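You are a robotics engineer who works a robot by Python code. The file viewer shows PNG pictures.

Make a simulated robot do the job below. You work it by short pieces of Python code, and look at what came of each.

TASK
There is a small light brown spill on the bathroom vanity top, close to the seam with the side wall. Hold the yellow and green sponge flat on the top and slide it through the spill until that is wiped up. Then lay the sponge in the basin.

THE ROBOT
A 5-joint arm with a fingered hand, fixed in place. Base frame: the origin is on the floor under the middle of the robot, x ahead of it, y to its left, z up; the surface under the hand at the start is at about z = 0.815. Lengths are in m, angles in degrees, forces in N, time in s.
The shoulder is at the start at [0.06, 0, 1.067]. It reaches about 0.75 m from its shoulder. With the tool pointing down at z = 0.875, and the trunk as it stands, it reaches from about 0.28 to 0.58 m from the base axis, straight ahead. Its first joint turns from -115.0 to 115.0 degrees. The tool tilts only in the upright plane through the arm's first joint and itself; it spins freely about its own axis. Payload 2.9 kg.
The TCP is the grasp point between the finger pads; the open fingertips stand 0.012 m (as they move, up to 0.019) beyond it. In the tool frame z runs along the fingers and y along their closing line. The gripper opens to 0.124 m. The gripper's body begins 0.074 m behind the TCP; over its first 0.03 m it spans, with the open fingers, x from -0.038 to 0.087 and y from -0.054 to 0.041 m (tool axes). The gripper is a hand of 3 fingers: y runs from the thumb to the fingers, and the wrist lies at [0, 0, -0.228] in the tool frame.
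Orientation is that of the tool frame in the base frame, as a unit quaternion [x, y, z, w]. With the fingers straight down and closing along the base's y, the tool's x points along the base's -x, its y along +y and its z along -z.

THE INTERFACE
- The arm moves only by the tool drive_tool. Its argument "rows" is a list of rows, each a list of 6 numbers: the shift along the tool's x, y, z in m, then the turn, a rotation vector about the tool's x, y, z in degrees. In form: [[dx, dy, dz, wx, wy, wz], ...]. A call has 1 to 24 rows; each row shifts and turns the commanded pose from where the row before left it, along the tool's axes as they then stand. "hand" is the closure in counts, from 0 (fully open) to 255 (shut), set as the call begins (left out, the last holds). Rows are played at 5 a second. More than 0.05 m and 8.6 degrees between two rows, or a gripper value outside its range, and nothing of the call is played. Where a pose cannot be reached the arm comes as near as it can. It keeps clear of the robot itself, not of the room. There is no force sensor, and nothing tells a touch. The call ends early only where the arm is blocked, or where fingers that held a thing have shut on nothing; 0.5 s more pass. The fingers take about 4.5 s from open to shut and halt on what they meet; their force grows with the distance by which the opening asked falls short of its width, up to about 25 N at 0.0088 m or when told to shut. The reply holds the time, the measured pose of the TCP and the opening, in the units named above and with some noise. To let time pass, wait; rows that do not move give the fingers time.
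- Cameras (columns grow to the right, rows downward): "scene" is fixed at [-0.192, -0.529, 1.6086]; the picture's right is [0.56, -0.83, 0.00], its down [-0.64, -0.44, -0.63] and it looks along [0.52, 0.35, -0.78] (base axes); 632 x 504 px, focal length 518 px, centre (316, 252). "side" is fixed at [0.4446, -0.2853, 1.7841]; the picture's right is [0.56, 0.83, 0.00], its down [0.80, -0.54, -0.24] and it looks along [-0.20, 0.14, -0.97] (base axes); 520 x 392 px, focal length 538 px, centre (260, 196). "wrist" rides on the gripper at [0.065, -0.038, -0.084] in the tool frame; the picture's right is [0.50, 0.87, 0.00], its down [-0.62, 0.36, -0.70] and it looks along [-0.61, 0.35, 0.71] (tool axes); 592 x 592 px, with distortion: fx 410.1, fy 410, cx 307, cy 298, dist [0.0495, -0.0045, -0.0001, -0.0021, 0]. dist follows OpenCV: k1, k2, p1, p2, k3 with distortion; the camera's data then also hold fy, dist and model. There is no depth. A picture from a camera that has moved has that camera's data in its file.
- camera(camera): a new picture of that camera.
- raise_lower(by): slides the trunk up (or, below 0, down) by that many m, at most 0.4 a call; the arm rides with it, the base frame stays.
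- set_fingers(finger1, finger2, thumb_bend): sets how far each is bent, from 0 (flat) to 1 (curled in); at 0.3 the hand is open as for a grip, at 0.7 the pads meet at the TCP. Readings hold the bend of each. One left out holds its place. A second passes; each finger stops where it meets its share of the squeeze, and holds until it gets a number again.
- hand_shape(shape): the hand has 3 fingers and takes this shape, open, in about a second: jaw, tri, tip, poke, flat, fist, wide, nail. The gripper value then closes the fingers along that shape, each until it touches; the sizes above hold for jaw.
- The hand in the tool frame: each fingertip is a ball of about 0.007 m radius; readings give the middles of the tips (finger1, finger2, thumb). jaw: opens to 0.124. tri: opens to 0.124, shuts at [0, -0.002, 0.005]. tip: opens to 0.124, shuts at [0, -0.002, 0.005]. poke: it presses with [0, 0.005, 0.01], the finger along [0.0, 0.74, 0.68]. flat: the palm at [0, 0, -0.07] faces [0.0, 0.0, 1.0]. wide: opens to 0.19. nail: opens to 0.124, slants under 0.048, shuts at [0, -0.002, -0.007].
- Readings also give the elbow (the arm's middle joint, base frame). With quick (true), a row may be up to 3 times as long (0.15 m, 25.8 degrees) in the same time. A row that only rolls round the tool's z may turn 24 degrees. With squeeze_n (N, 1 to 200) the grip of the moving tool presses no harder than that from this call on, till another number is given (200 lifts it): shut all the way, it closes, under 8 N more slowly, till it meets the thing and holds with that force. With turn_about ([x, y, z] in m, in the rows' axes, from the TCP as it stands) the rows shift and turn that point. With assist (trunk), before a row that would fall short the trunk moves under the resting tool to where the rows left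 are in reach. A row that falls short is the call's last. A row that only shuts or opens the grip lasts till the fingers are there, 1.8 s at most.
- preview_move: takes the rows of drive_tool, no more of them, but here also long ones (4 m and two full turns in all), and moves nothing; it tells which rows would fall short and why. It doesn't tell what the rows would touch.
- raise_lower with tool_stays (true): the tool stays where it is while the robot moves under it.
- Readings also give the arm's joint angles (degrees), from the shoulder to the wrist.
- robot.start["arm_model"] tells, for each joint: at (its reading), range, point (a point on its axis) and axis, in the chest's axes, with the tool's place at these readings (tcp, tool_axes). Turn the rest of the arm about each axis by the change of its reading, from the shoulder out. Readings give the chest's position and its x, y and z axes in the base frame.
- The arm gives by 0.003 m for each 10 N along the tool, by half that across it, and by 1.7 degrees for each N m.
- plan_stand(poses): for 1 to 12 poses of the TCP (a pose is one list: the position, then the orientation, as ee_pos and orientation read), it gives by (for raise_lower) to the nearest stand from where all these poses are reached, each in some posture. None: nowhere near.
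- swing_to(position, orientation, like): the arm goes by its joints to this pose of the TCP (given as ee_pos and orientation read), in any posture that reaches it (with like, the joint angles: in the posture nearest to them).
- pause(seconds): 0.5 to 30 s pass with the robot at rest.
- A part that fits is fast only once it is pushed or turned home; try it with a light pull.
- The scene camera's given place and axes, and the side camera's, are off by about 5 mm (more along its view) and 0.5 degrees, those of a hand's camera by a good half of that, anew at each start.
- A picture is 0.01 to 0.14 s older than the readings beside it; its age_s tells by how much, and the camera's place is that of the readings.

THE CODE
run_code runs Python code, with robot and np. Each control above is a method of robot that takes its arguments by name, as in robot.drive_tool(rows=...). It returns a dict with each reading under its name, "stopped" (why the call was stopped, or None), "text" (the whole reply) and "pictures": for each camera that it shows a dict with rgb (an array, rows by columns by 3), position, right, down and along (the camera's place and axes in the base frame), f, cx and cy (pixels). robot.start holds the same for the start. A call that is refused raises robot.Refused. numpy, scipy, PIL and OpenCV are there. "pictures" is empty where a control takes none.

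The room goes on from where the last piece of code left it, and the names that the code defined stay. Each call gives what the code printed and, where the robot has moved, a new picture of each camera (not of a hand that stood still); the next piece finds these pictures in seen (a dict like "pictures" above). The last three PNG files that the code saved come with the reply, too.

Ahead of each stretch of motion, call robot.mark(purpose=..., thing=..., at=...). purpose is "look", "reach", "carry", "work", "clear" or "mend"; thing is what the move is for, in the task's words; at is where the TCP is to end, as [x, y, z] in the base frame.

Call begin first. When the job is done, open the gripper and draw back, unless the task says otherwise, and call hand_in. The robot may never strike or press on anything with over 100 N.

Request:
begin()

```text
The code runs in /workdir/runs/start0.
time_s: 0.0
ee_pos: [0.3298, -0.1949, 1.1039]
orientation: [0.0, 1.0, 0.0, 0.0]
width: 0.1241
shape: jaw
bend: [0.3, 0.3, 0.3]
fingertips: [[0.0589, 0.0342, 0.0051], [-0.0589, 0.0336, 0.0051], [-0.0001, -0.07, 0.0043]]
joint angles: [35.8, 14.5, 0.0, 86.5, 0.0, 79.0, -125.8]
elbow: [0.1471, -0.0629, 1.3418]
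trunk travel left (down, up): [-0.608, 0.382]
chest position: [0.0005, -0.0006, 1.0676]
chest axes: [[1.0, 0.0002, -0.0001], [-0.0002, 1.0, -0.0004], [0.0001, 0.0004, 1.0]]
at 0 s; pictures: scene, wrist, side
```

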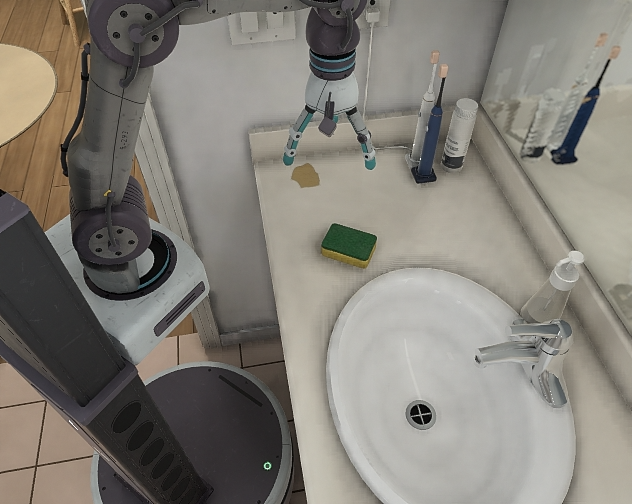

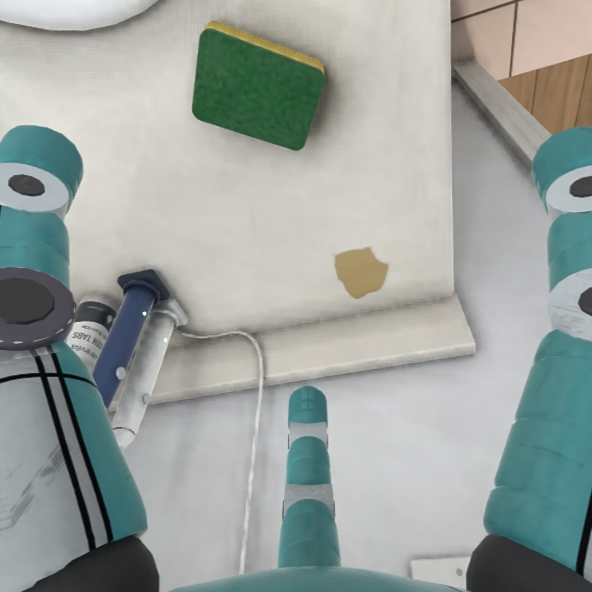

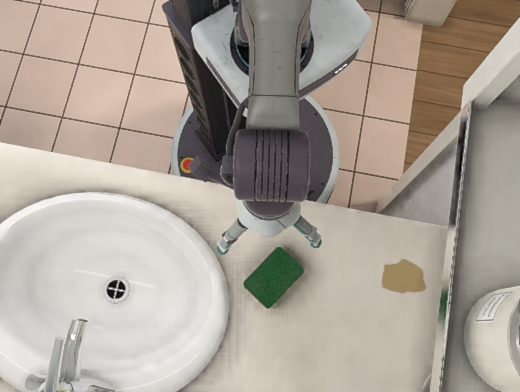

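```python
import cv2
from PIL import Image
S=robot.start
print({k:v for k,v in S.items() if k not in('pictures',)})
for n,p in S['pictures'].items():
    print(n,{k:v for k,v in p.items() if k!='rgb'})
    Image.fromarray(p['rgb']).resize((p['rgb'].shape[1]*2,p['rgb'].shape[0]*2),Image.LANCZOS).save(n+'.png')
```

```text
{'stopped': None, 'text': 'time_s: 0.0\nee_pos: [0.3298, -0.1949, 1.1039]\norientation: [0.0, 1.0, 0.0, 0.0]\nwidth: 0.1241\nshape: jaw\nbend: [0.3, 0.3, 0.3]\nfingertips: [[0.0589, 0.0342, 0.0051], [-0.0589, 0.0336, 0.0051], [-0.0001, -0.07, 0.0043]]\njoint angles: [35.8, 14.5, 0.0, 86.5, 0.0, 79.0, -125.8]\nelbow: [0.1471, -0.0629, 1.3418]\ntrunk travel left (down, up): [-0.608, 0.382]\nchest position: [0.0005, -0.0006, 1.0676]\nchest axes: [[1.0, 0.0002, -0.0001], [-0.0002, 1.0, -0.0004], [0.0001, 0.0004, 1.0]]', 'time_s': 0.0, 'ee_pos': [0.3298, -0.1949, 1.1039], 'orientation': [0.0, 1.0, 0.0, 0.0], 'width': 0.1241, 'shape': 'jaw', 'bend': [0.3, 0.3, 0.3], 'fingertips': [[0.0589, 0.0342, 0.0051], [-0.0589, 0.0336, 0.0051], [-0.0001, -0.07, 0.0043]], 'joint angles': [35.8, 14.5, 0.0, 86.5, 0.0, 79.0, -125.8], 'elbow': [0.1471, -0.0629, 1.3418], 'trunk travel left (down, up)': [-0.608, 0.382], 'chest position': [0.0005, -0.0006, 1.0676], 'chest axes': [[1.0, 0.0002, -0.0001], [-0.0002, 1.0, -0.0004], [0.0001, 0.0004, 1.0]], 'arm_model': {'at': [35.8, 14.52, 0.0, 86.46, 0.0, 79.02, -125.81], 'range': [[-112.0, 112.0], [-18.0, 155.0], [0.0, 0.0], [2.0, 147.0], [0.0, 0.0], [-115.0, 115.0], [-172.0, 172.0]], 'point': [[0.0599, -0.0004, -0.0999], [0.0599, -0.0004, 0.0001], [0.0778, -0.0134, 0.0854], [0.1455, -0.0623, 0.2762], [0.2082, -0.1075, 0.2948], [0.3307, -0.1959, 0.2655], [0.3307, -0.1958, 0.1955]], 'axis': [[0.0001, 0.0004, -1.0], [0.585, 0.811, 0.0004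], [0.0, 0.0, 0.0], [0.585, 0.811, 0.0004], [0.0, 0.0, 0.0], [0.585, 0.811, 0.0004], [0.0001, 0.0004, -1.0]], 'slides': [False, False, False, False, False, False, False], 'tcp': [0.3307, -0.1958, 0.0373], 'tool_axes': [[-1.0, -0.0001, -0.0001], [-0.0001, 1.0, 0.0004], [0.0001, 0.0004, -1.0]]}}
scene {'position': array([-0.192 , -0.529 ,  1.6086]), 'right': array([ 0.5624, -0.8269,  0.    ]), 'down': array([-0.6418, -0.4365, -0.6305]), 'along': array([ 0.5214,  0.3546, -0.7762]), 'f': 518.5, 'cx': 316.0, 'cy': 252.0, 'age_s': 0.017}
wrist {'position': array([ 0.265 , -0.231 ,  1.1887]), 'right': array([-5.002e-01,  8.659e-01,  6.000e-04]), 'down': array([0.6174, 0.3562, 0.7014]), 'along': array([ 0.6072,  0.3512, -0.7127]), 'f': 410.1, 'cx': 307.0, 'cy': 298.0, 'fy': 410.0, 'dist': array([ 0.0495, -0.0045, -0.0001, -0.0021,  0.    ]), 'model': 'radial', 'age_s': 0.03}
side {'position': array([ 0.4446, -0.2853,  1.7841]), 'right': array([0.5588, 0.8293, 0.    ]), 'down': array([ 0.8046, -0.5422, -0.2422]), 'along': array([-0.2008,  0.1353, -0.9702]), 'f': 538.5, 'cx': 260.0, 'cy': 196.0, 'age_s': 0.025}
at 0 s; pictures: scene.png, wrist.png, side.png
```

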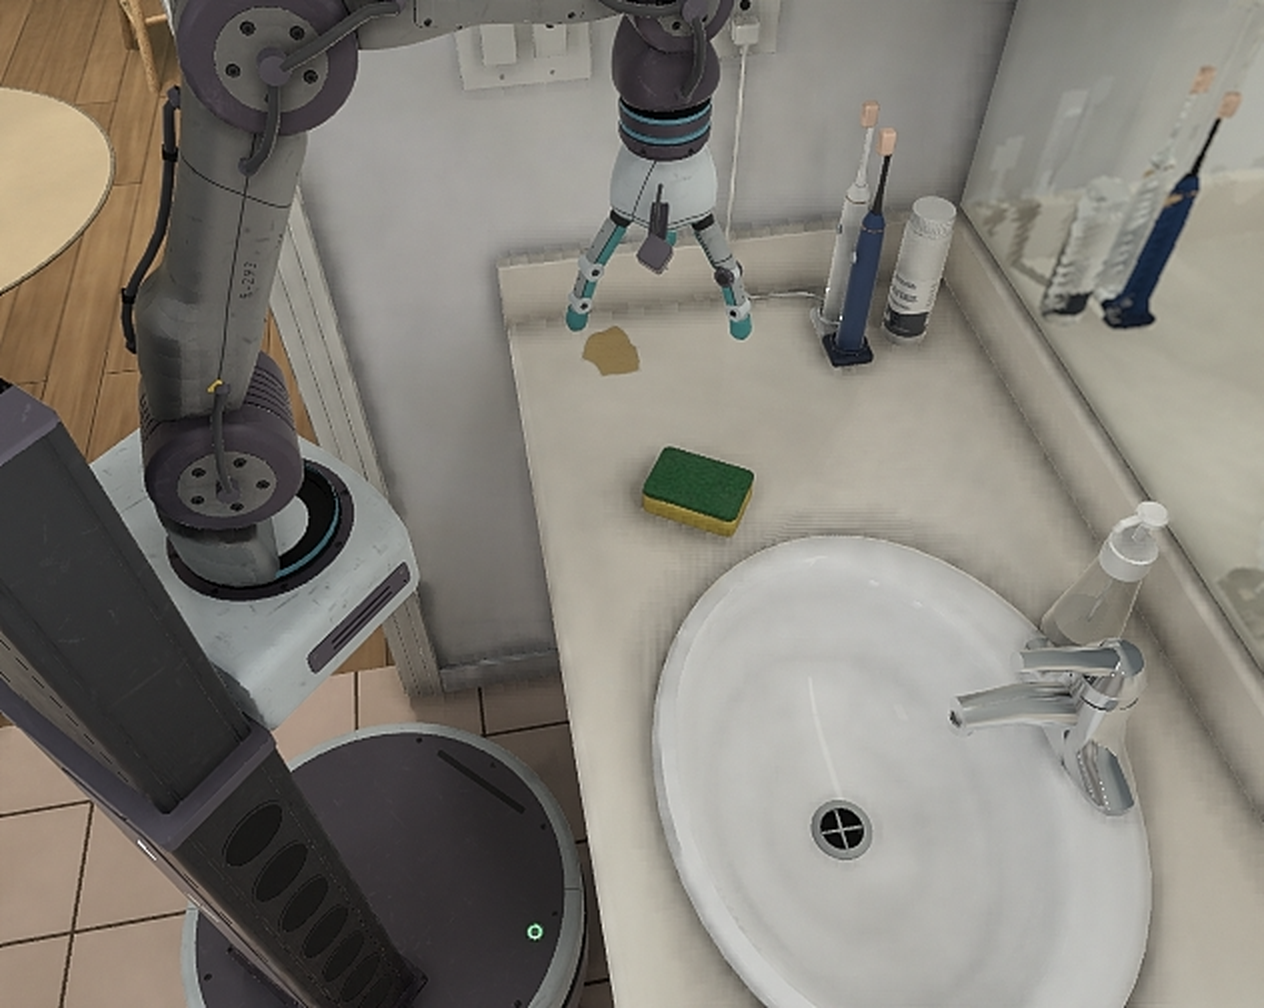

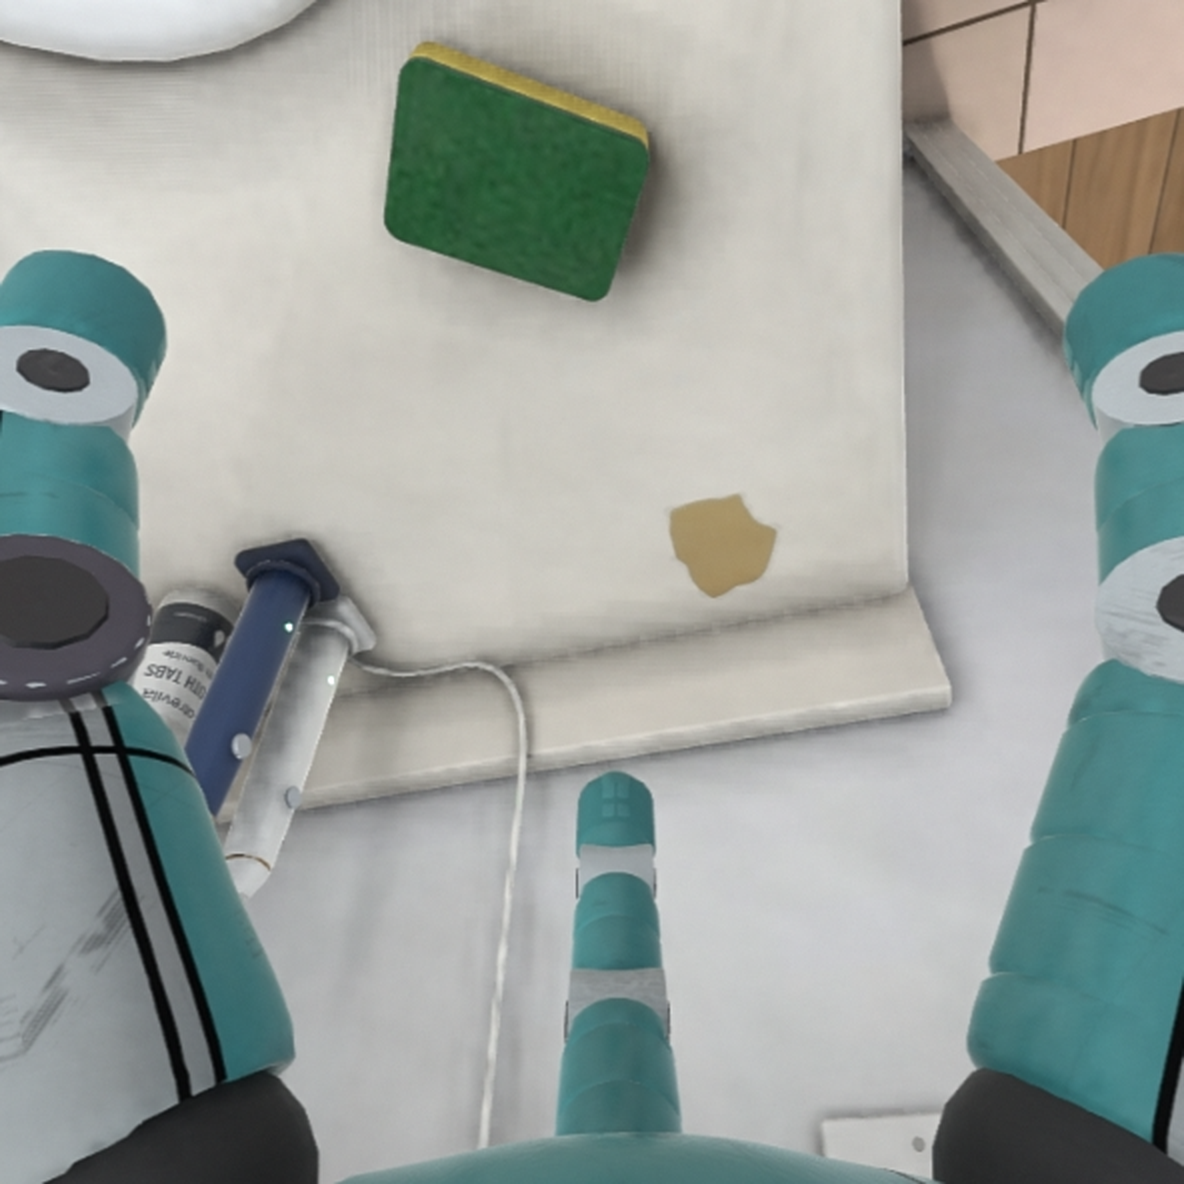

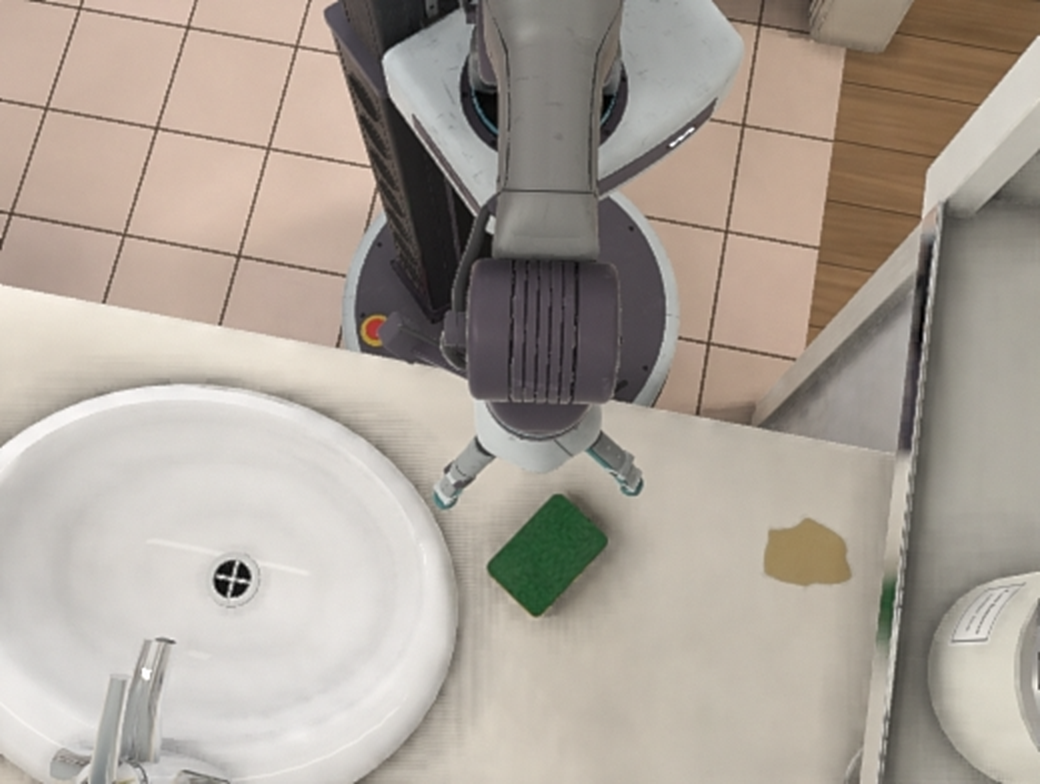

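```python
from scipy.spatial.transform import Rotation as Rot
def ray(p,u,v):
    if 'dist' in p and p['dist'] is not None:
        K=np.array([[p['f'],0,p['cx']],[0,p.get('fy',p['f']),p['cy']],[0,0,1]])
        x,y=cv2.undistortPoints(np.array([[[u,v]]],float),K,np.array(p['dist'],float))[0,0]
    else:
        x,y=(u-p['cx'])/p['f'],(v-p['cy'])/p['f']
    d=np.array(p['along'])+x*np.array(p['right'])+y*np.array(p['down'])
    return np.array(p['position']),d/np.linalg.norm(d)
def onz(p,u,v,z):
    o,d=ray(p,u,v); return o+d*(z-o[2])/d[2]
def proj(p,P):
    q=np.array(P,float)-p['position']; c=np.array([q@p['right'],q@p['down'],q@p['along']])
    if 'dist' in p:
        K=np.array([[p['f'],0,p['cx']],[0,p.get('fy',p['f']),p['cy']],[0,0,1]])
        return cv2.projectPoints(c[None],np.zeros(3),np.zeros(3),K,np.array(p['dist'],float))[0][0,0]
    return np.array([p['cx']+p['f']*c[0]/c[2],p['cy']+p['f']*c[1]/c[2]])
def tri(obs):
    A=np.zeros((3,3));b=np.zeros(3);rs=[ray(*o) for o in obs]
    for o,d in rs:
        M=np.eye(3)-np.outer(d,d);A+=M;b+=M@o
    P=np.linalg.solve(A,b)
    return P,[round(float(np.linalg.norm(np.cross(P-o,d))),4) for o,d in rs]
P0=S['pictures']
np.set_printoptions(precision=4,suppress=True)
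def masks(p):
    h=cv2.cvtColor(p['rgb'],cv2.COLOR_RGB2HSV).astype(int)
    green=(h[...,0]>50)&(h[...,0]<80)&(h[...,1]>90)
    spill=(h[...,0]>14)&(h[...,0]<28)&(h[...,1]>65)
    return green,spill
def comp(m,pt):
    n,l,st,c=cv2.connectedComponentsWithStats(m.astype(np.uint8))
    k=l[pt[1],pt[0]];return l==k,c[k]
seeds={'scene':((349,241),(305,176)),'wrist':((258,88),(361,272)),'side':((274,277),(403,277))}
cg=[];cs=[]
for n,p in P0.items():
    g,s=masks(p)
    gm,gc=comp(g,seeds[n][0]);sm,sc=comp(s,seeds[n][1])
    cg.append((p,*gc));cs.append((p,*sc))
    for z in (0.84,0.845,0.85):
        vv,uu=np.nonzero(gm);pts=np.array([onz(p,u,v,z)[:2] for u,v in zip(uu,vv)],np.float32)
        print(n,z,'sponge',cv2.minAreaRect(pts*1000))
    vv,uu=np.nonzero(sm);pts=np.array([onz(p,u,v,0.815)[:2] for u,v in zip(uu,vv)],np.float32)
    print(n,'spill',pts.mean(0),pts.min(0),pts.max(0))
print(tri(cg),tri(cs))
def crop(p,box,s,name):
    im=Image.fromarray(p['rgb']).crop(box);im.resize((im.width*s,im.height*s),Image.BICUBIC).save(name)
crop(P0['scene'],(240,110,440,290),6,'a.png')
crop(P0['wrist'],(170,0,350,170),6,'b.png')
crop(P0['side'],(220,180,480,392),5,'c.png')
```

```text
scene 0.84 sponge ((383.52996826171875, -214.69154357910156), (65.56370544433594, 93.1958236694336), 11.996743202209473)
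scene 0.845 sponge ((379.785888671875, -216.7362060546875), (65.13716888427734, 92.58956909179688), 11.996752738952637)
scene 0.85 sponge ((376.04193115234375, -218.7808837890625), (64.71068572998047, 91.9832534790039), 11.996662139892578)
scene spill [ 0.5101 -0.0229] [ 0.4746 -0.0614] [0.548  0.0113]
wrist 0.84 sponge ((386.2986145019531, -206.84230041503906), (64.8082504272461, 94.40509033203125), 12.231976509094238)
wrist 0.845 sponge ((384.5592956542969, -207.188720703125), (63.87893295288086, 93.05139923095703), 12.231969833374023)
wrist 0.85 sponge ((382.82000732421875, -207.53514099121094), (62.94965744018555, 91.69771575927734), 12.23201847076416)
wrist spill [ 0.5134 -0.0135] [ 0.4799 -0.0511] [0.5512 0.0213]
side 0.84 sponge ((382.2564392089844, -215.0913543701172), (61.405399322509766, 91.87218475341797), 12.615358352661133)
side 0.845 sponge ((382.5865783691406, -215.46319580078125), (61.08023452758789, 91.3856201171875), 12.615410804748535)
side 0.85 sponge ((382.916748046875, -215.83499145507812), (60.755035400390625, 90.8990707397461), 12.615402221679688)
side spill [ 0.5108 -0.0218] [ 0.4756 -0.0608] [0.5477 0.0129]
(array([ 0.3835, -0.2134,  0.8387]), [0.0017, 0.0038, 0.0024]) (array([ 0.5103, -0.0206,  0.817 ]), [0.0032, 0.0048, 0.0018])
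at 0 s; pictures: a.png, b.png, c.png
```

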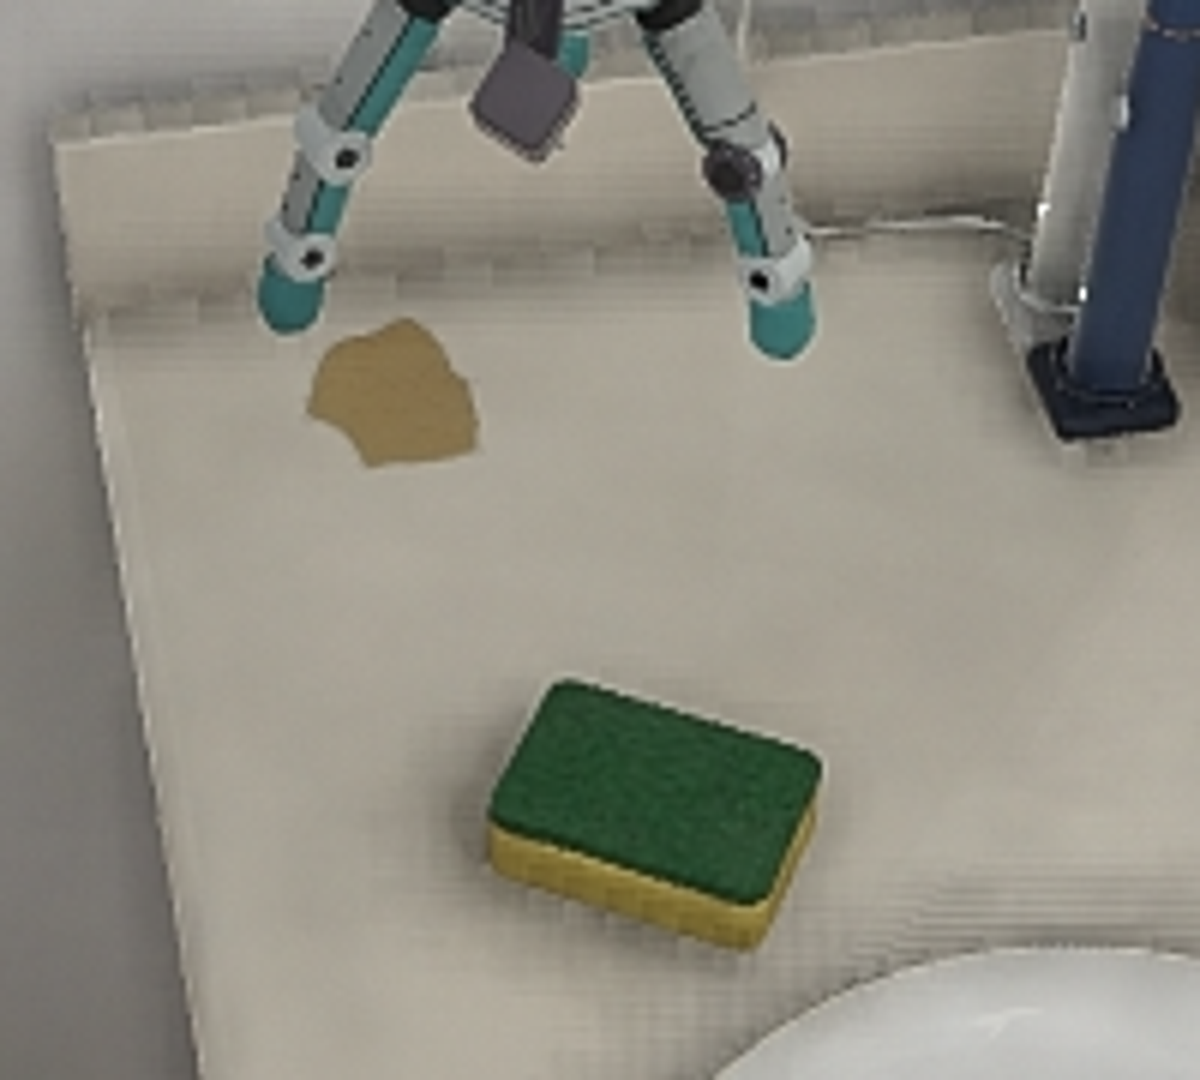

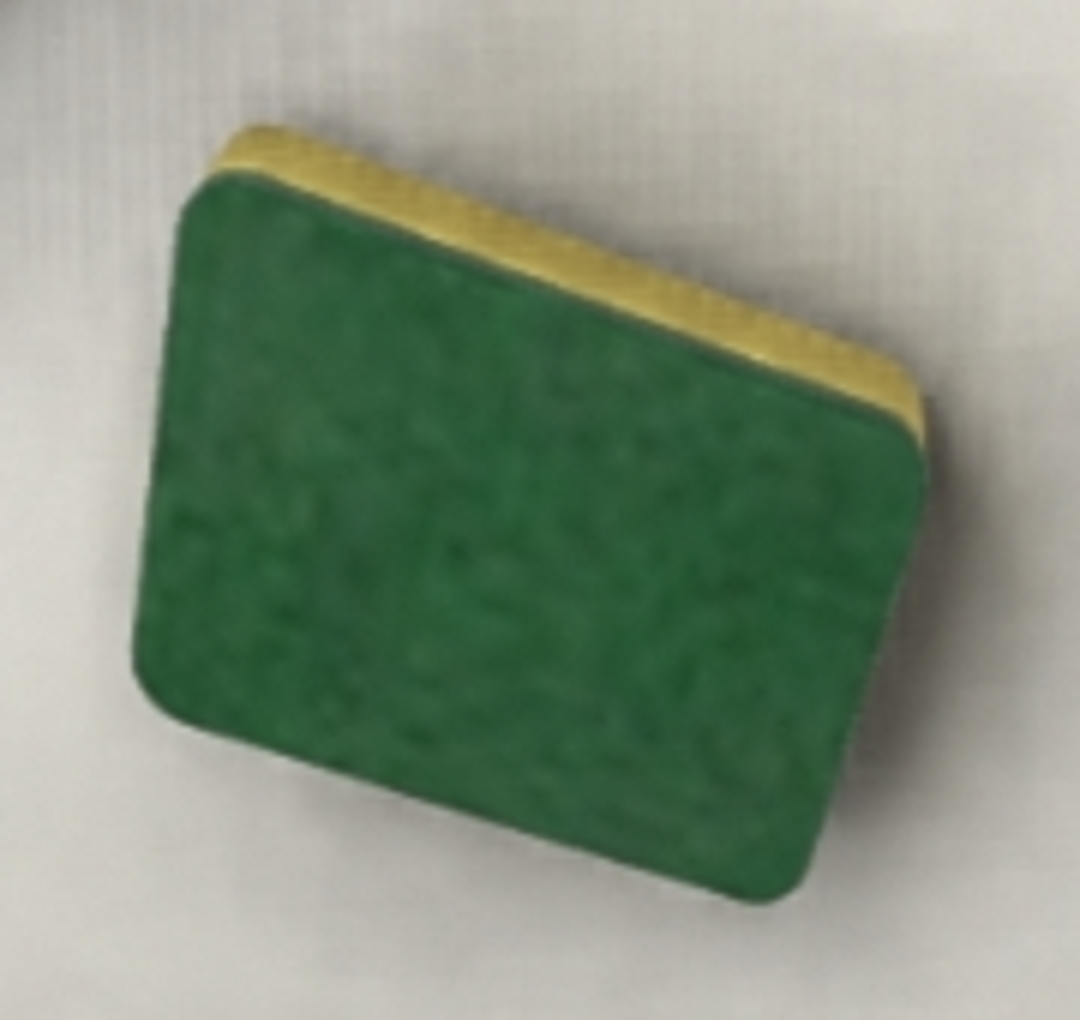

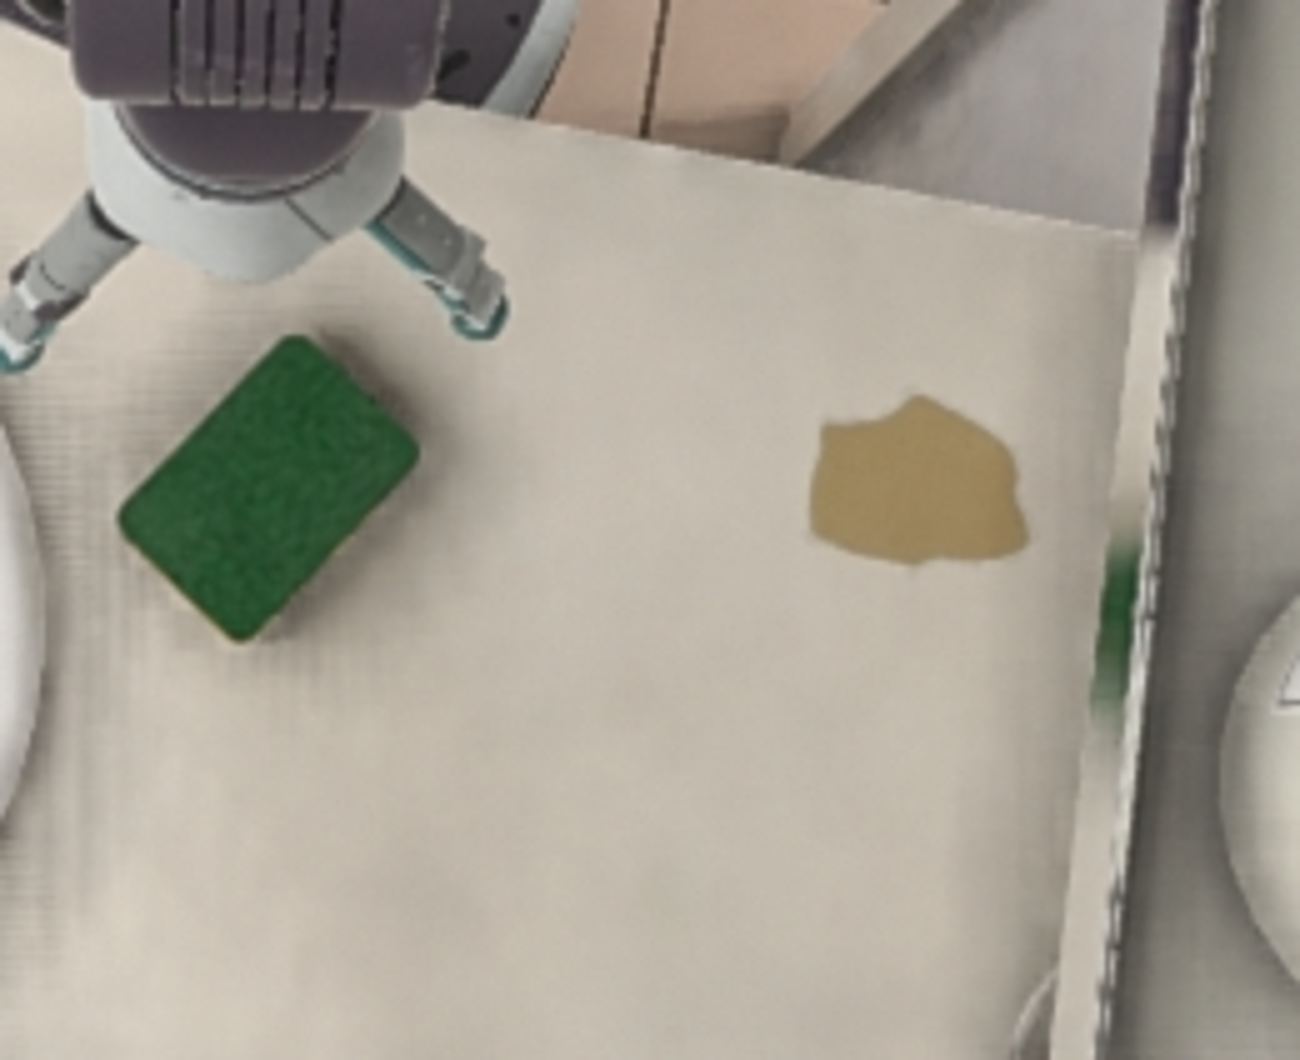

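```python
sc,wr,sd=P0['scene'],P0['wrist'],P0['side']
print('seam front corner',tri([(sc,240+85/6,110+318/6),(wr,454,293.5)]))
print('splash top front',tri([(sc,240+55/6,110+147/6),(wr,475,345)]))
print('splash top back',tri([(sc,240+52/6,110+128/6),(wr,475,353)]))
for uv in [(454,294),(400,304),(340,316),(260,333)]:
    print('seam wr',onz(wr,*uv,0.815))
for uv in [(85,318),(400,280),(700,243)]:
    print('seam sc',onz(sc,240+uv[0]/6,110+uv[1]/6,0.815))
print('front edge wr',onz(wr,451,0,.815),onz(wr,453,280,.815))
print('front edge sc',onz(sc,254,164,.815),onz(sc,306,500,.815))
print('front edge sd',onz(sd,0,143,.815),onz(sd,446,226.5,.815))
print('drain',tri([(sc,420.5,414.5),(sd,116,289.5)]))
print('spout',tri([(sc,478,356),(sd,79,321)]))
print('blue base',tri([(sc,424,177),(wr,143,285)]))
print('cord',onz(wr,180,332,.817),onz(wr,235,332,.817))
print('cabinet edge',[ray(sd,*uv) for uv in [(447,228),(430,390),(461,112)]])
for z in (1.2,1.3,1.4,1.5): print(z,onz(sd,447,228,z),onz(sd,430,390,z),onz(sd,461,112,z))
# top views
def topview(p,z,x0=0.0,x1=0.85,y0=-0.75,y1=0.2,res=0.001):
    xs=np.arange(x1,x0,-res);ys=np.arange(y1,y0,-res)
    X,Y=np.meshgrid(xs,ys,indexing='ij');Q=np.stack([X,Y,np.full_like(X,z)],-1)-p['position']
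    a=Q@p['right']/(Q@p['along']);b=Q@p['down']/(Q@p['along'])
    if 'dist' in p:
        k1,k2,p1,p2,k3=p['dist'];r=a*a+b*b;f=1+k1*r+k2*r*r
        a,b=a*f+2*p1*a*b+p2*(r+2*a*a),b*f+p1*(r+2*b*b)+2*p2*a*b
        a[(r>2)|(Q@p['along']<0)]=1e3
    return cv2.remap(p['rgb'],(p['cx']+p['f']*a).astype(np.float32),(p['cy']+p['f']*b).astype(np.float32),cv2.INTER_LINEAR)
Image.fromarray(np.hstack([topview(sc,.815),topview(sd,.815)])).save('a.png')
crop(sc,(130,0,500,180),4,'b.png')
crop(sd,(370,0,520,392),3,'c.png')
```

```text
seam front corner (array([0.4773, 0.0987, 0.8211]), [0.0042, 0.0042])
splash top front (array([0.472 , 0.0962, 0.9064]), [0.004, 0.004])
splash top back (array([0.4786, 0.1021, 0.9091]), [0.005, 0.005])
seam wr [0.4846 0.1103 0.815 ]
seam wr [0.5326 0.063  0.815 ]
seam wr [0.5906 0.0082 0.815 ]
seam wr [ 0.6754 -0.0693  0.815 ]
seam sc [0.4787 0.0985 0.815 ]
seam sc [0.5643 0.0116 0.815 ]
seam sc [ 0.6482 -0.0729  0.815 ]
front edge wr [ 0.2647 -0.1085  0.815 ] [0.4676 0.0922 0.815 ]
front edge sc [0.4758 0.0966 0.815 ] [-0.0421 -0.4099  0.815 ]
front edge sd [-0.1184 -0.5021  0.815 ] [0.4818 0.0998 0.815 ]
drain (array([ 0.2171, -0.4806,  0.6898]), [0.0001, 0.0001])
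spout (array([ 0.2668, -0.5222,  0.8802]), [0.0002, 0.0002])
blue base (array([ 0.6934, -0.2325,  0.7837]), [0.0032, 0.0032])
cord [ 0.7257 -0.1662  0.817 ] [ 0.6884 -0.1009  0.817 ]
cabinet edge [(array([ 0.4446, -0.2853,  1.7841]), array([ 0.0387,  0.3689, -0.9287])), (array([ 0.4446, -0.2853,  1.7841]), array([ 0.2394,  0.182 , -0.9537])), (array([ 0.4446, -0.2853,  1.7841]), array([-0.1091,  0.4908, -0.8644]))]
1.2 [ 0.469  -0.0533  1.2   ] [ 0.5912 -0.1738  1.2   ] [0.3708 0.0463 1.2   ]
1.3 [ 0.4648 -0.093   1.3   ] [ 0.5661 -0.1929  1.3   ] [ 0.3835 -0.0104  1.3   ]
1.4 [ 0.4606 -0.1327  1.4   ] [ 0.541 -0.212  1.4  ] [ 0.3961 -0.0672  1.4   ]
1.5 [ 0.4564 -0.1725  1.5   ] [ 0.5159 -0.2311  1.5   ] [ 0.4087 -0.124   1.5   ]
at 0 s; pictures: a.png, b.png, c.png
```

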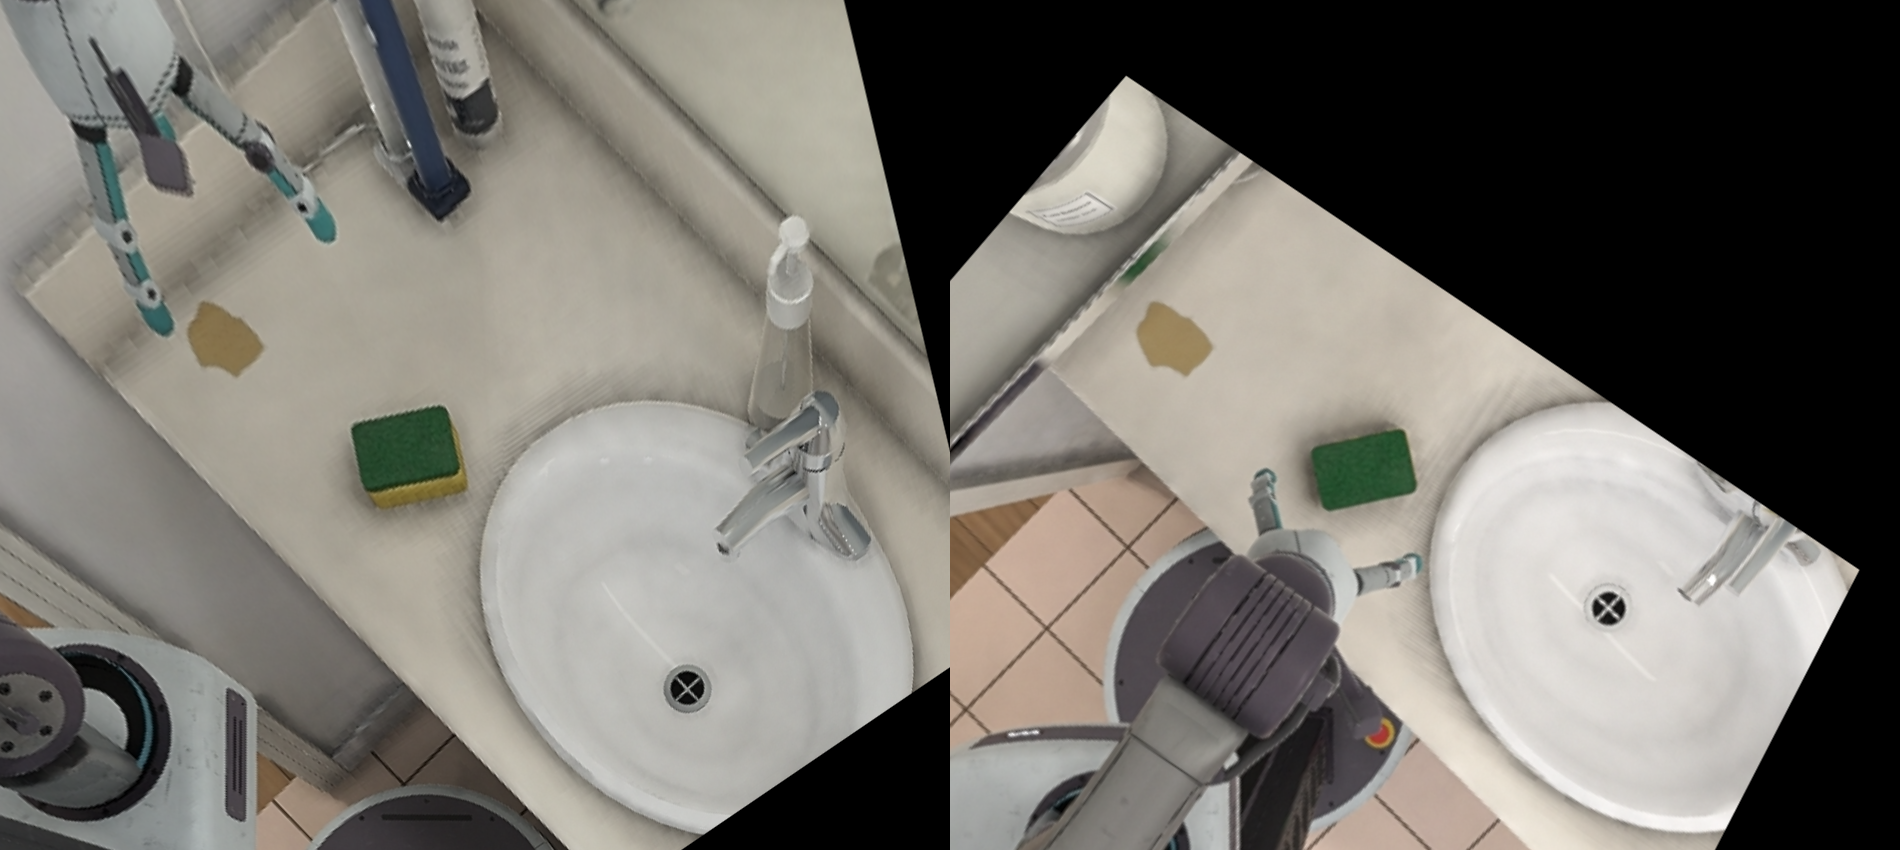

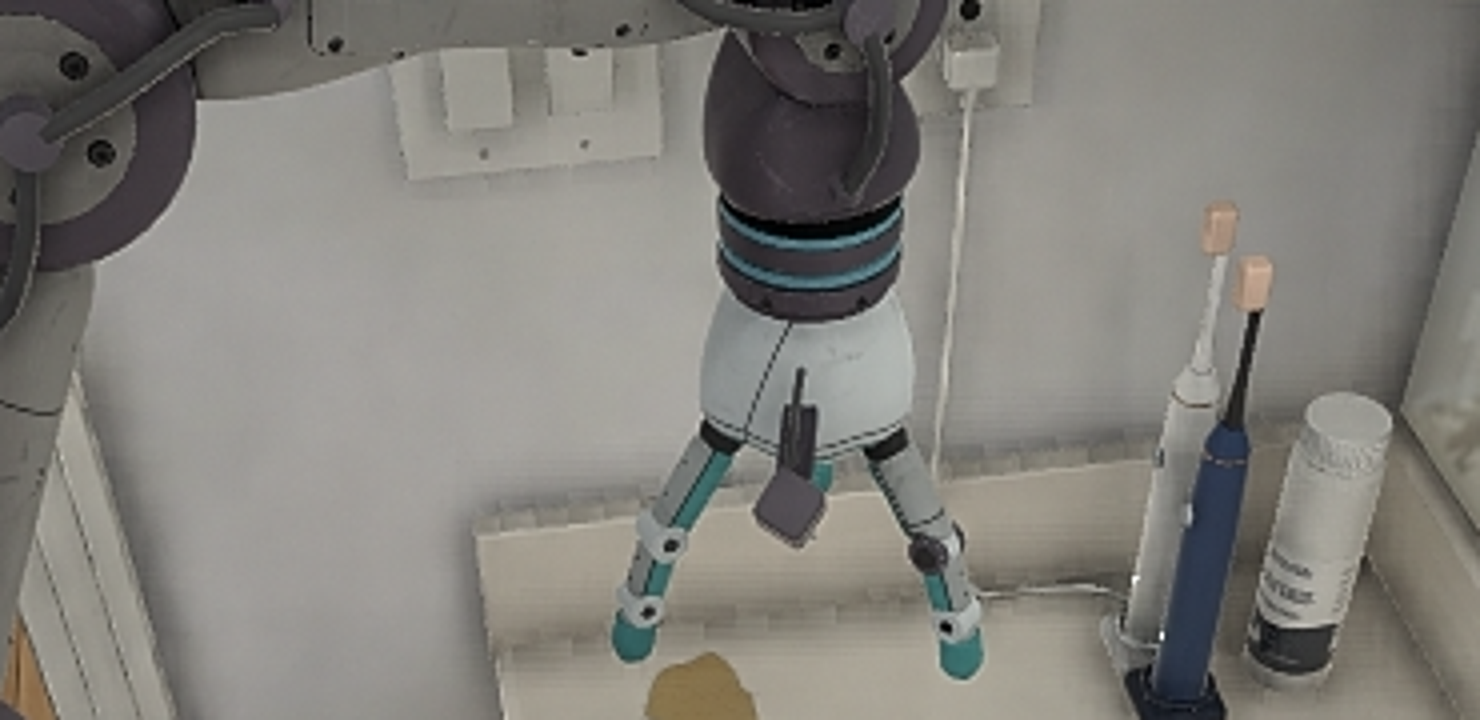

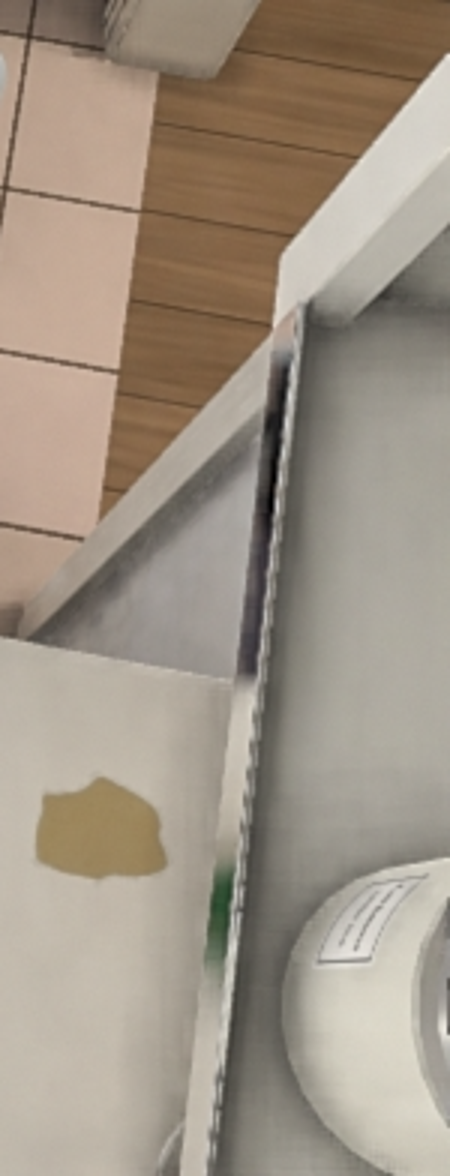

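```python
N=np.array([1,1,0])/2**.5;T=np.array([1,-1,0])/2**.5
def nt(P): P=np.asarray(P);return np.stack([P@N,P@T,P[...,2]],-1)
def xyz(n,t,z): return N*n+T*t+np.array([0,0,z])
print('reflection',nt(onz(sd,220+1127/5,180+540/5,.843)),nt(onz(sd,220+1108/5,180+705/5,.843)))
c=np.array([.3825,-.2153,.843]);a=np.radians(12.3);e1=np.array([np.cos(a),np.sin(a),0]);e2=np.array([-np.sin(a),np.cos(a),0])
print('sponge corners',nt(np.array([c+i*.031*e1+j*.046*e2 for i in(-1,1) for j in(-1,1)])))
for z in (1.2,1.25,1.3,1.35): print(z,nt(onz(sd,439,300,z)))
def onn(p,u,v,n):
    o,d=ray(p,u,v);return o+d*(n-o@N)/(d@N)
print('switch plate',nt(onn(sc,232,45,.42)),nt(onn(sc,295,39,.42)),'plug',nt(onn(sc,373,20,.40)))
print('scene top at n=.27',nt(onn(sc,420,0,.27)))
for n,p in P0.items():
    g,s=masks(p);sm,_=comp(s,seeds[n][1]);vv,uu=np.nonzero(sm)
    q=nt(np.array([onz(p,u,v,.815) for u,v in zip(uu,vv)]));print(n,q.min(0),q.max(0))
# sponge thickness: near long edge, top and bottom, scene
for (ut,vt),(ub,vb) in [((620,862),(620,917))]:
    B=onz(sc,240+ub/6-.5,110+vb/6-.5,.815)
    o,d=ray(sc,240+ut/6-.5,110+vt/6-.5);print('top z',o+d*((B-o)@e1)/(d@e1))
B=onz(wr,170+560/6-.5,225/6-.5,.815);o,d=ray(wr,170+540/6-.5,285/6-.5);print('top z wr',o+d*((B-o)@e1)/(d@e1))
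def Rdown(psi):
    a=np.radians(psi);y=np.array([np.cos(a),np.sin(a),0]);z=np.array([0,0,-1.]);return Rot.from_matrix(np.stack([np.cross(y,z),y,z],1))
poses=[[.385,-.222,.842,*Rdown(102).as_quat()],[*xyz(.343,.30,.84),*Rdown(45).as_quat()],[*xyz(.343,.445,.84),*Rdown(45).as_quat()],[*xyz(-.14,.47,.725),*Rdown(0).as_quat()]]
print(robot.plan_stand(poses=[[float(v) for v in p] for p in poses])['text'])
```

```text
reflection [0.4134 0.3851 0.843 ] [0.4132 0.4418 0.843 ]
sponge corners [[0.0673 0.4447 0.843 ]
 [0.117  0.3673 0.843 ]
 [0.1195 0.4782 0.843 ]
 [0.1692 0.4007 0.843 ]]
1.2 [0.294  0.4487 1.2   ]
1.25 [0.2785 0.4545 1.25  ]
1.3 [0.263  0.4603 1.3   ]
1.35 [0.2474 0.466  1.35  ]
switch plate [0.42   0.2546 1.0975] [0.42   0.3746 1.0971] plug [0.4    0.5198 1.1304]
scene top at n=.27 [0.27  0.554 1.224]
scene [0.3084 0.3456 0.815 ] [0.3859 0.4043 0.815 ]
wrist [0.3187 0.3411 0.815 ] [0.3948 0.3996 0.815 ]
side [0.309 0.344 0.815] [0.385  0.4036 0.815 ]
top z [ 0.3488 -0.2229  0.8427]
top z wr [ 0.3541 -0.219   0.8431]
by: None
at 0 s; pictures: scene, wrist, side
```

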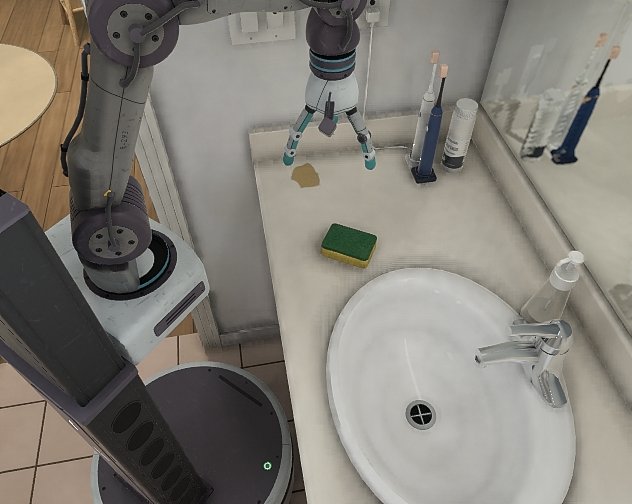

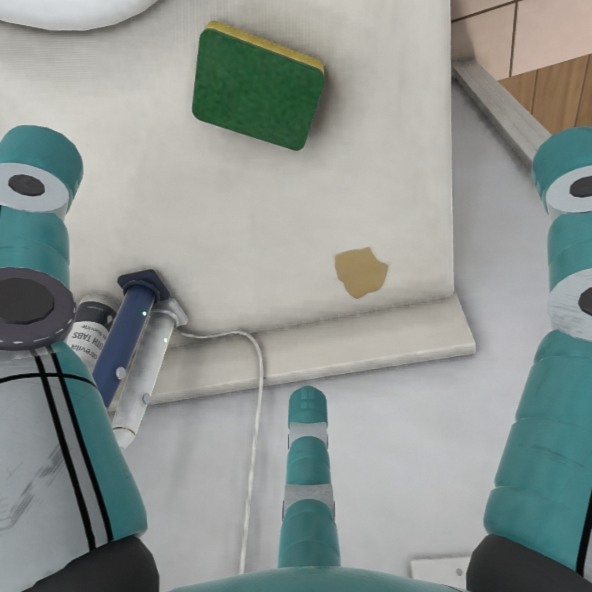

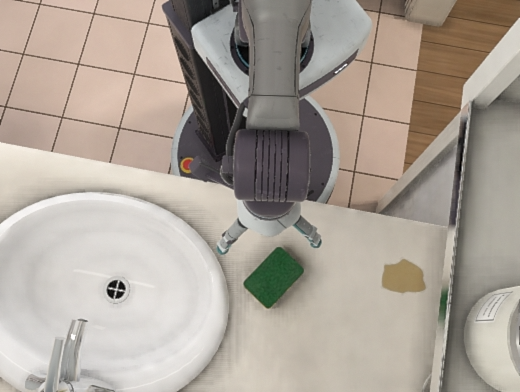

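```python
def ps(pp): return robot.plan_stand(poses=[[float(v) for v in p] for p in pp])['text']
for p in poses: print(np.array(p),ps([p]))
for t in (.40,.42,.43,.44): print(t,ps([[*xyz(.343,t,.84),*Rdown(45).as_quat()]]))
for n,t in ((-.14,.45),(-.12,.46),(-.16,.44),(-.186,.44),(-.186,.42)): print(n,t,ps([[*xyz(n,t,.73),*Rdown(0).as_quat()]]))
```

```text
[ 0.385  -0.222   0.842  -0.1045  0.9945  0.      0.    ] by: 0.0
[0.4547 0.0304 0.84   0.3827 0.9239 0.     0.    ] by: 0.0
[ 0.5572 -0.0721  0.84    0.3827  0.9239  0.      0.    ] by: None
[ 0.2333 -0.4313  0.725   0.7071  0.7071  0.      0.    ] by: -0.1
0.4 by: 0.0
0.42 by: 0.0
0.43 by: 0.0
0.44 by: None
-0.14 0.45 by: -0.1
-0.12 0.46 by: -0.1
-0.16 0.44 by: -0.1
-0.186 0.44 by: -0.1
-0.186 0.42 by: -0.1
at 0 s; pictures: scene, wrist, side
```

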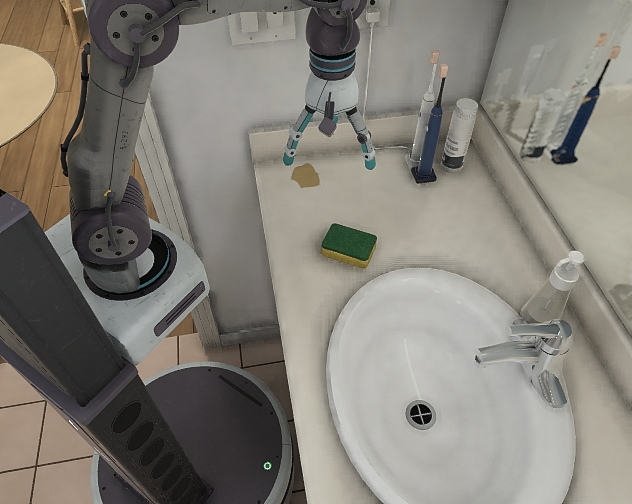

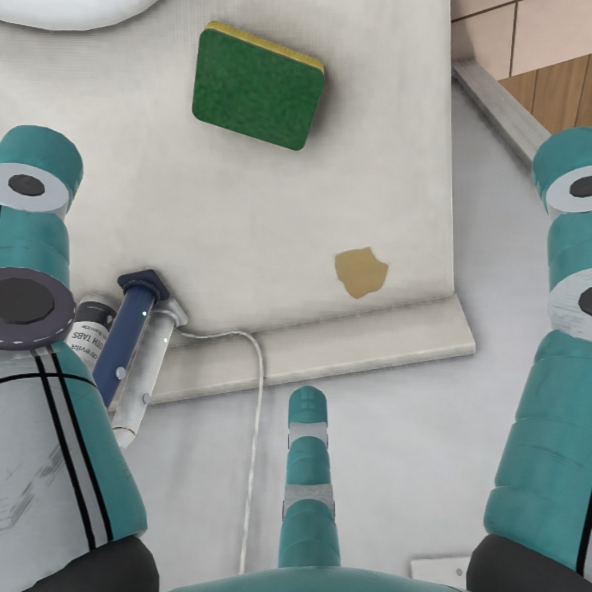

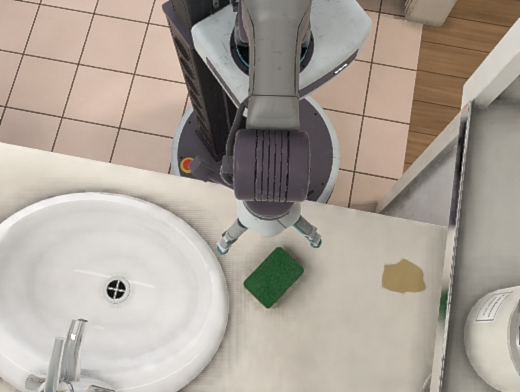

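```python
poses[2][:3]=list(xyz(.343,.415,.84));print(ps(poses))
cmdP=np.array(S['ee_pos']);cmdR=Rot.from_quat(S['orientation'])
def mkrows(way,P=None,R=None):
    P=cmdP.copy() if P is None else P;R=cmdR if R is None else R;rows=[]
    for p,r in way:
        rows.append([float(v) for v in (*R.inv().apply(np.array(p)-P),*(R.inv()*r).as_rotvec(degrees=True))]);P=np.array(p,float);R=r
    return rows,P,R
def go(way,**kw):
    global cmdP,cmdR,last
    rows,P,R=mkrows(way);last=robot.drive_tool(rows=rows,**kw);cmdP,cmdR=P,R
    print(last['text'],'\nstopped',last['stopped'],'cmd',cmdP);return last
def line(p0,a0,p1,a1,k,ease=True):
    s=np.arange(1,k+1)/k
    if ease: s=s*s*(3-2*s)
    return [(np.array(p0)+(np.array(p1)-np.array(p0))*u,Rdown(a0+(a1-a0)*u)) for u in s]
pre=np.array([.385,-.222,.915])
robot.mark(purpose='reach',thing='yellow and green sponge',at=[.385,-.222,.842])
r=robot.raise_lower(by=-0.1);print(r['text'])
cmdP=np.array(r['ee_pos'])
r1=go(line(cmdP,90,pre,102.2,6))
```

```text
by: 0.0
time_s: 1.8
ee_pos: [0.3303, -0.1943, 1.0055]
orientation: [0.0, 1.0, 0.0, 0.0]
width: 0.1241
shape: jaw
bend: [0.3, 0.3, 0.3]
fingertips: [[0.0589, 0.0342, 0.0051], [-0.0589, 0.0336, 0.0051], [-0.0001, -0.07, 0.0043]]
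joint angles: [35.8, 14.4, 0.0, 86.4, 0.0, 79.1, -125.8]
elbow: [0.1428, -0.0605, 1.2471]
trunk travel left (down, up): [-0.508, 0.482]
chest position: [-0.0004, -0.0006, 0.9661]
chest axes: [[1.0, 0.0, 0.0], [0.0, 1.0, -0.0004], [0.0, 0.0004, 1.0]]
time_s: 3.5
ee_pos: [0.3845, -0.2235, 0.9152]
orientation: [-0.108, 0.994, 0.001, -0.002]
width: 0.1241
shape: jaw
bend: [0.3, 0.3, 0.3]
fingertips: [[0.0589, 0.0342, 0.0051], [-0.0589, 0.0336, 0.0051], [-0.0001, -0.07, 0.0043]]
joint angles: [34.6, 30.0, 0.0, 83.9, 0.0, 66.4, -137.0]
elbow: [0.2025, -0.1005, 1.2052]
joints allow a turn about the tool's z of: [300.0, -30.0]
trunk travel left (down, up): [-0.508, 0.482]
chest position: [0.0, -0.0008, 0.9661]
chest axes: [[1.0, 0.0, -0.0004], [0.0, 1.0, -0.0002], [0.0004, 0.0002, 1.0]] 
stopped None cmd [ 0.385 -0.222  0.915]
at 4 s; pictures: scene, wrist, side
```

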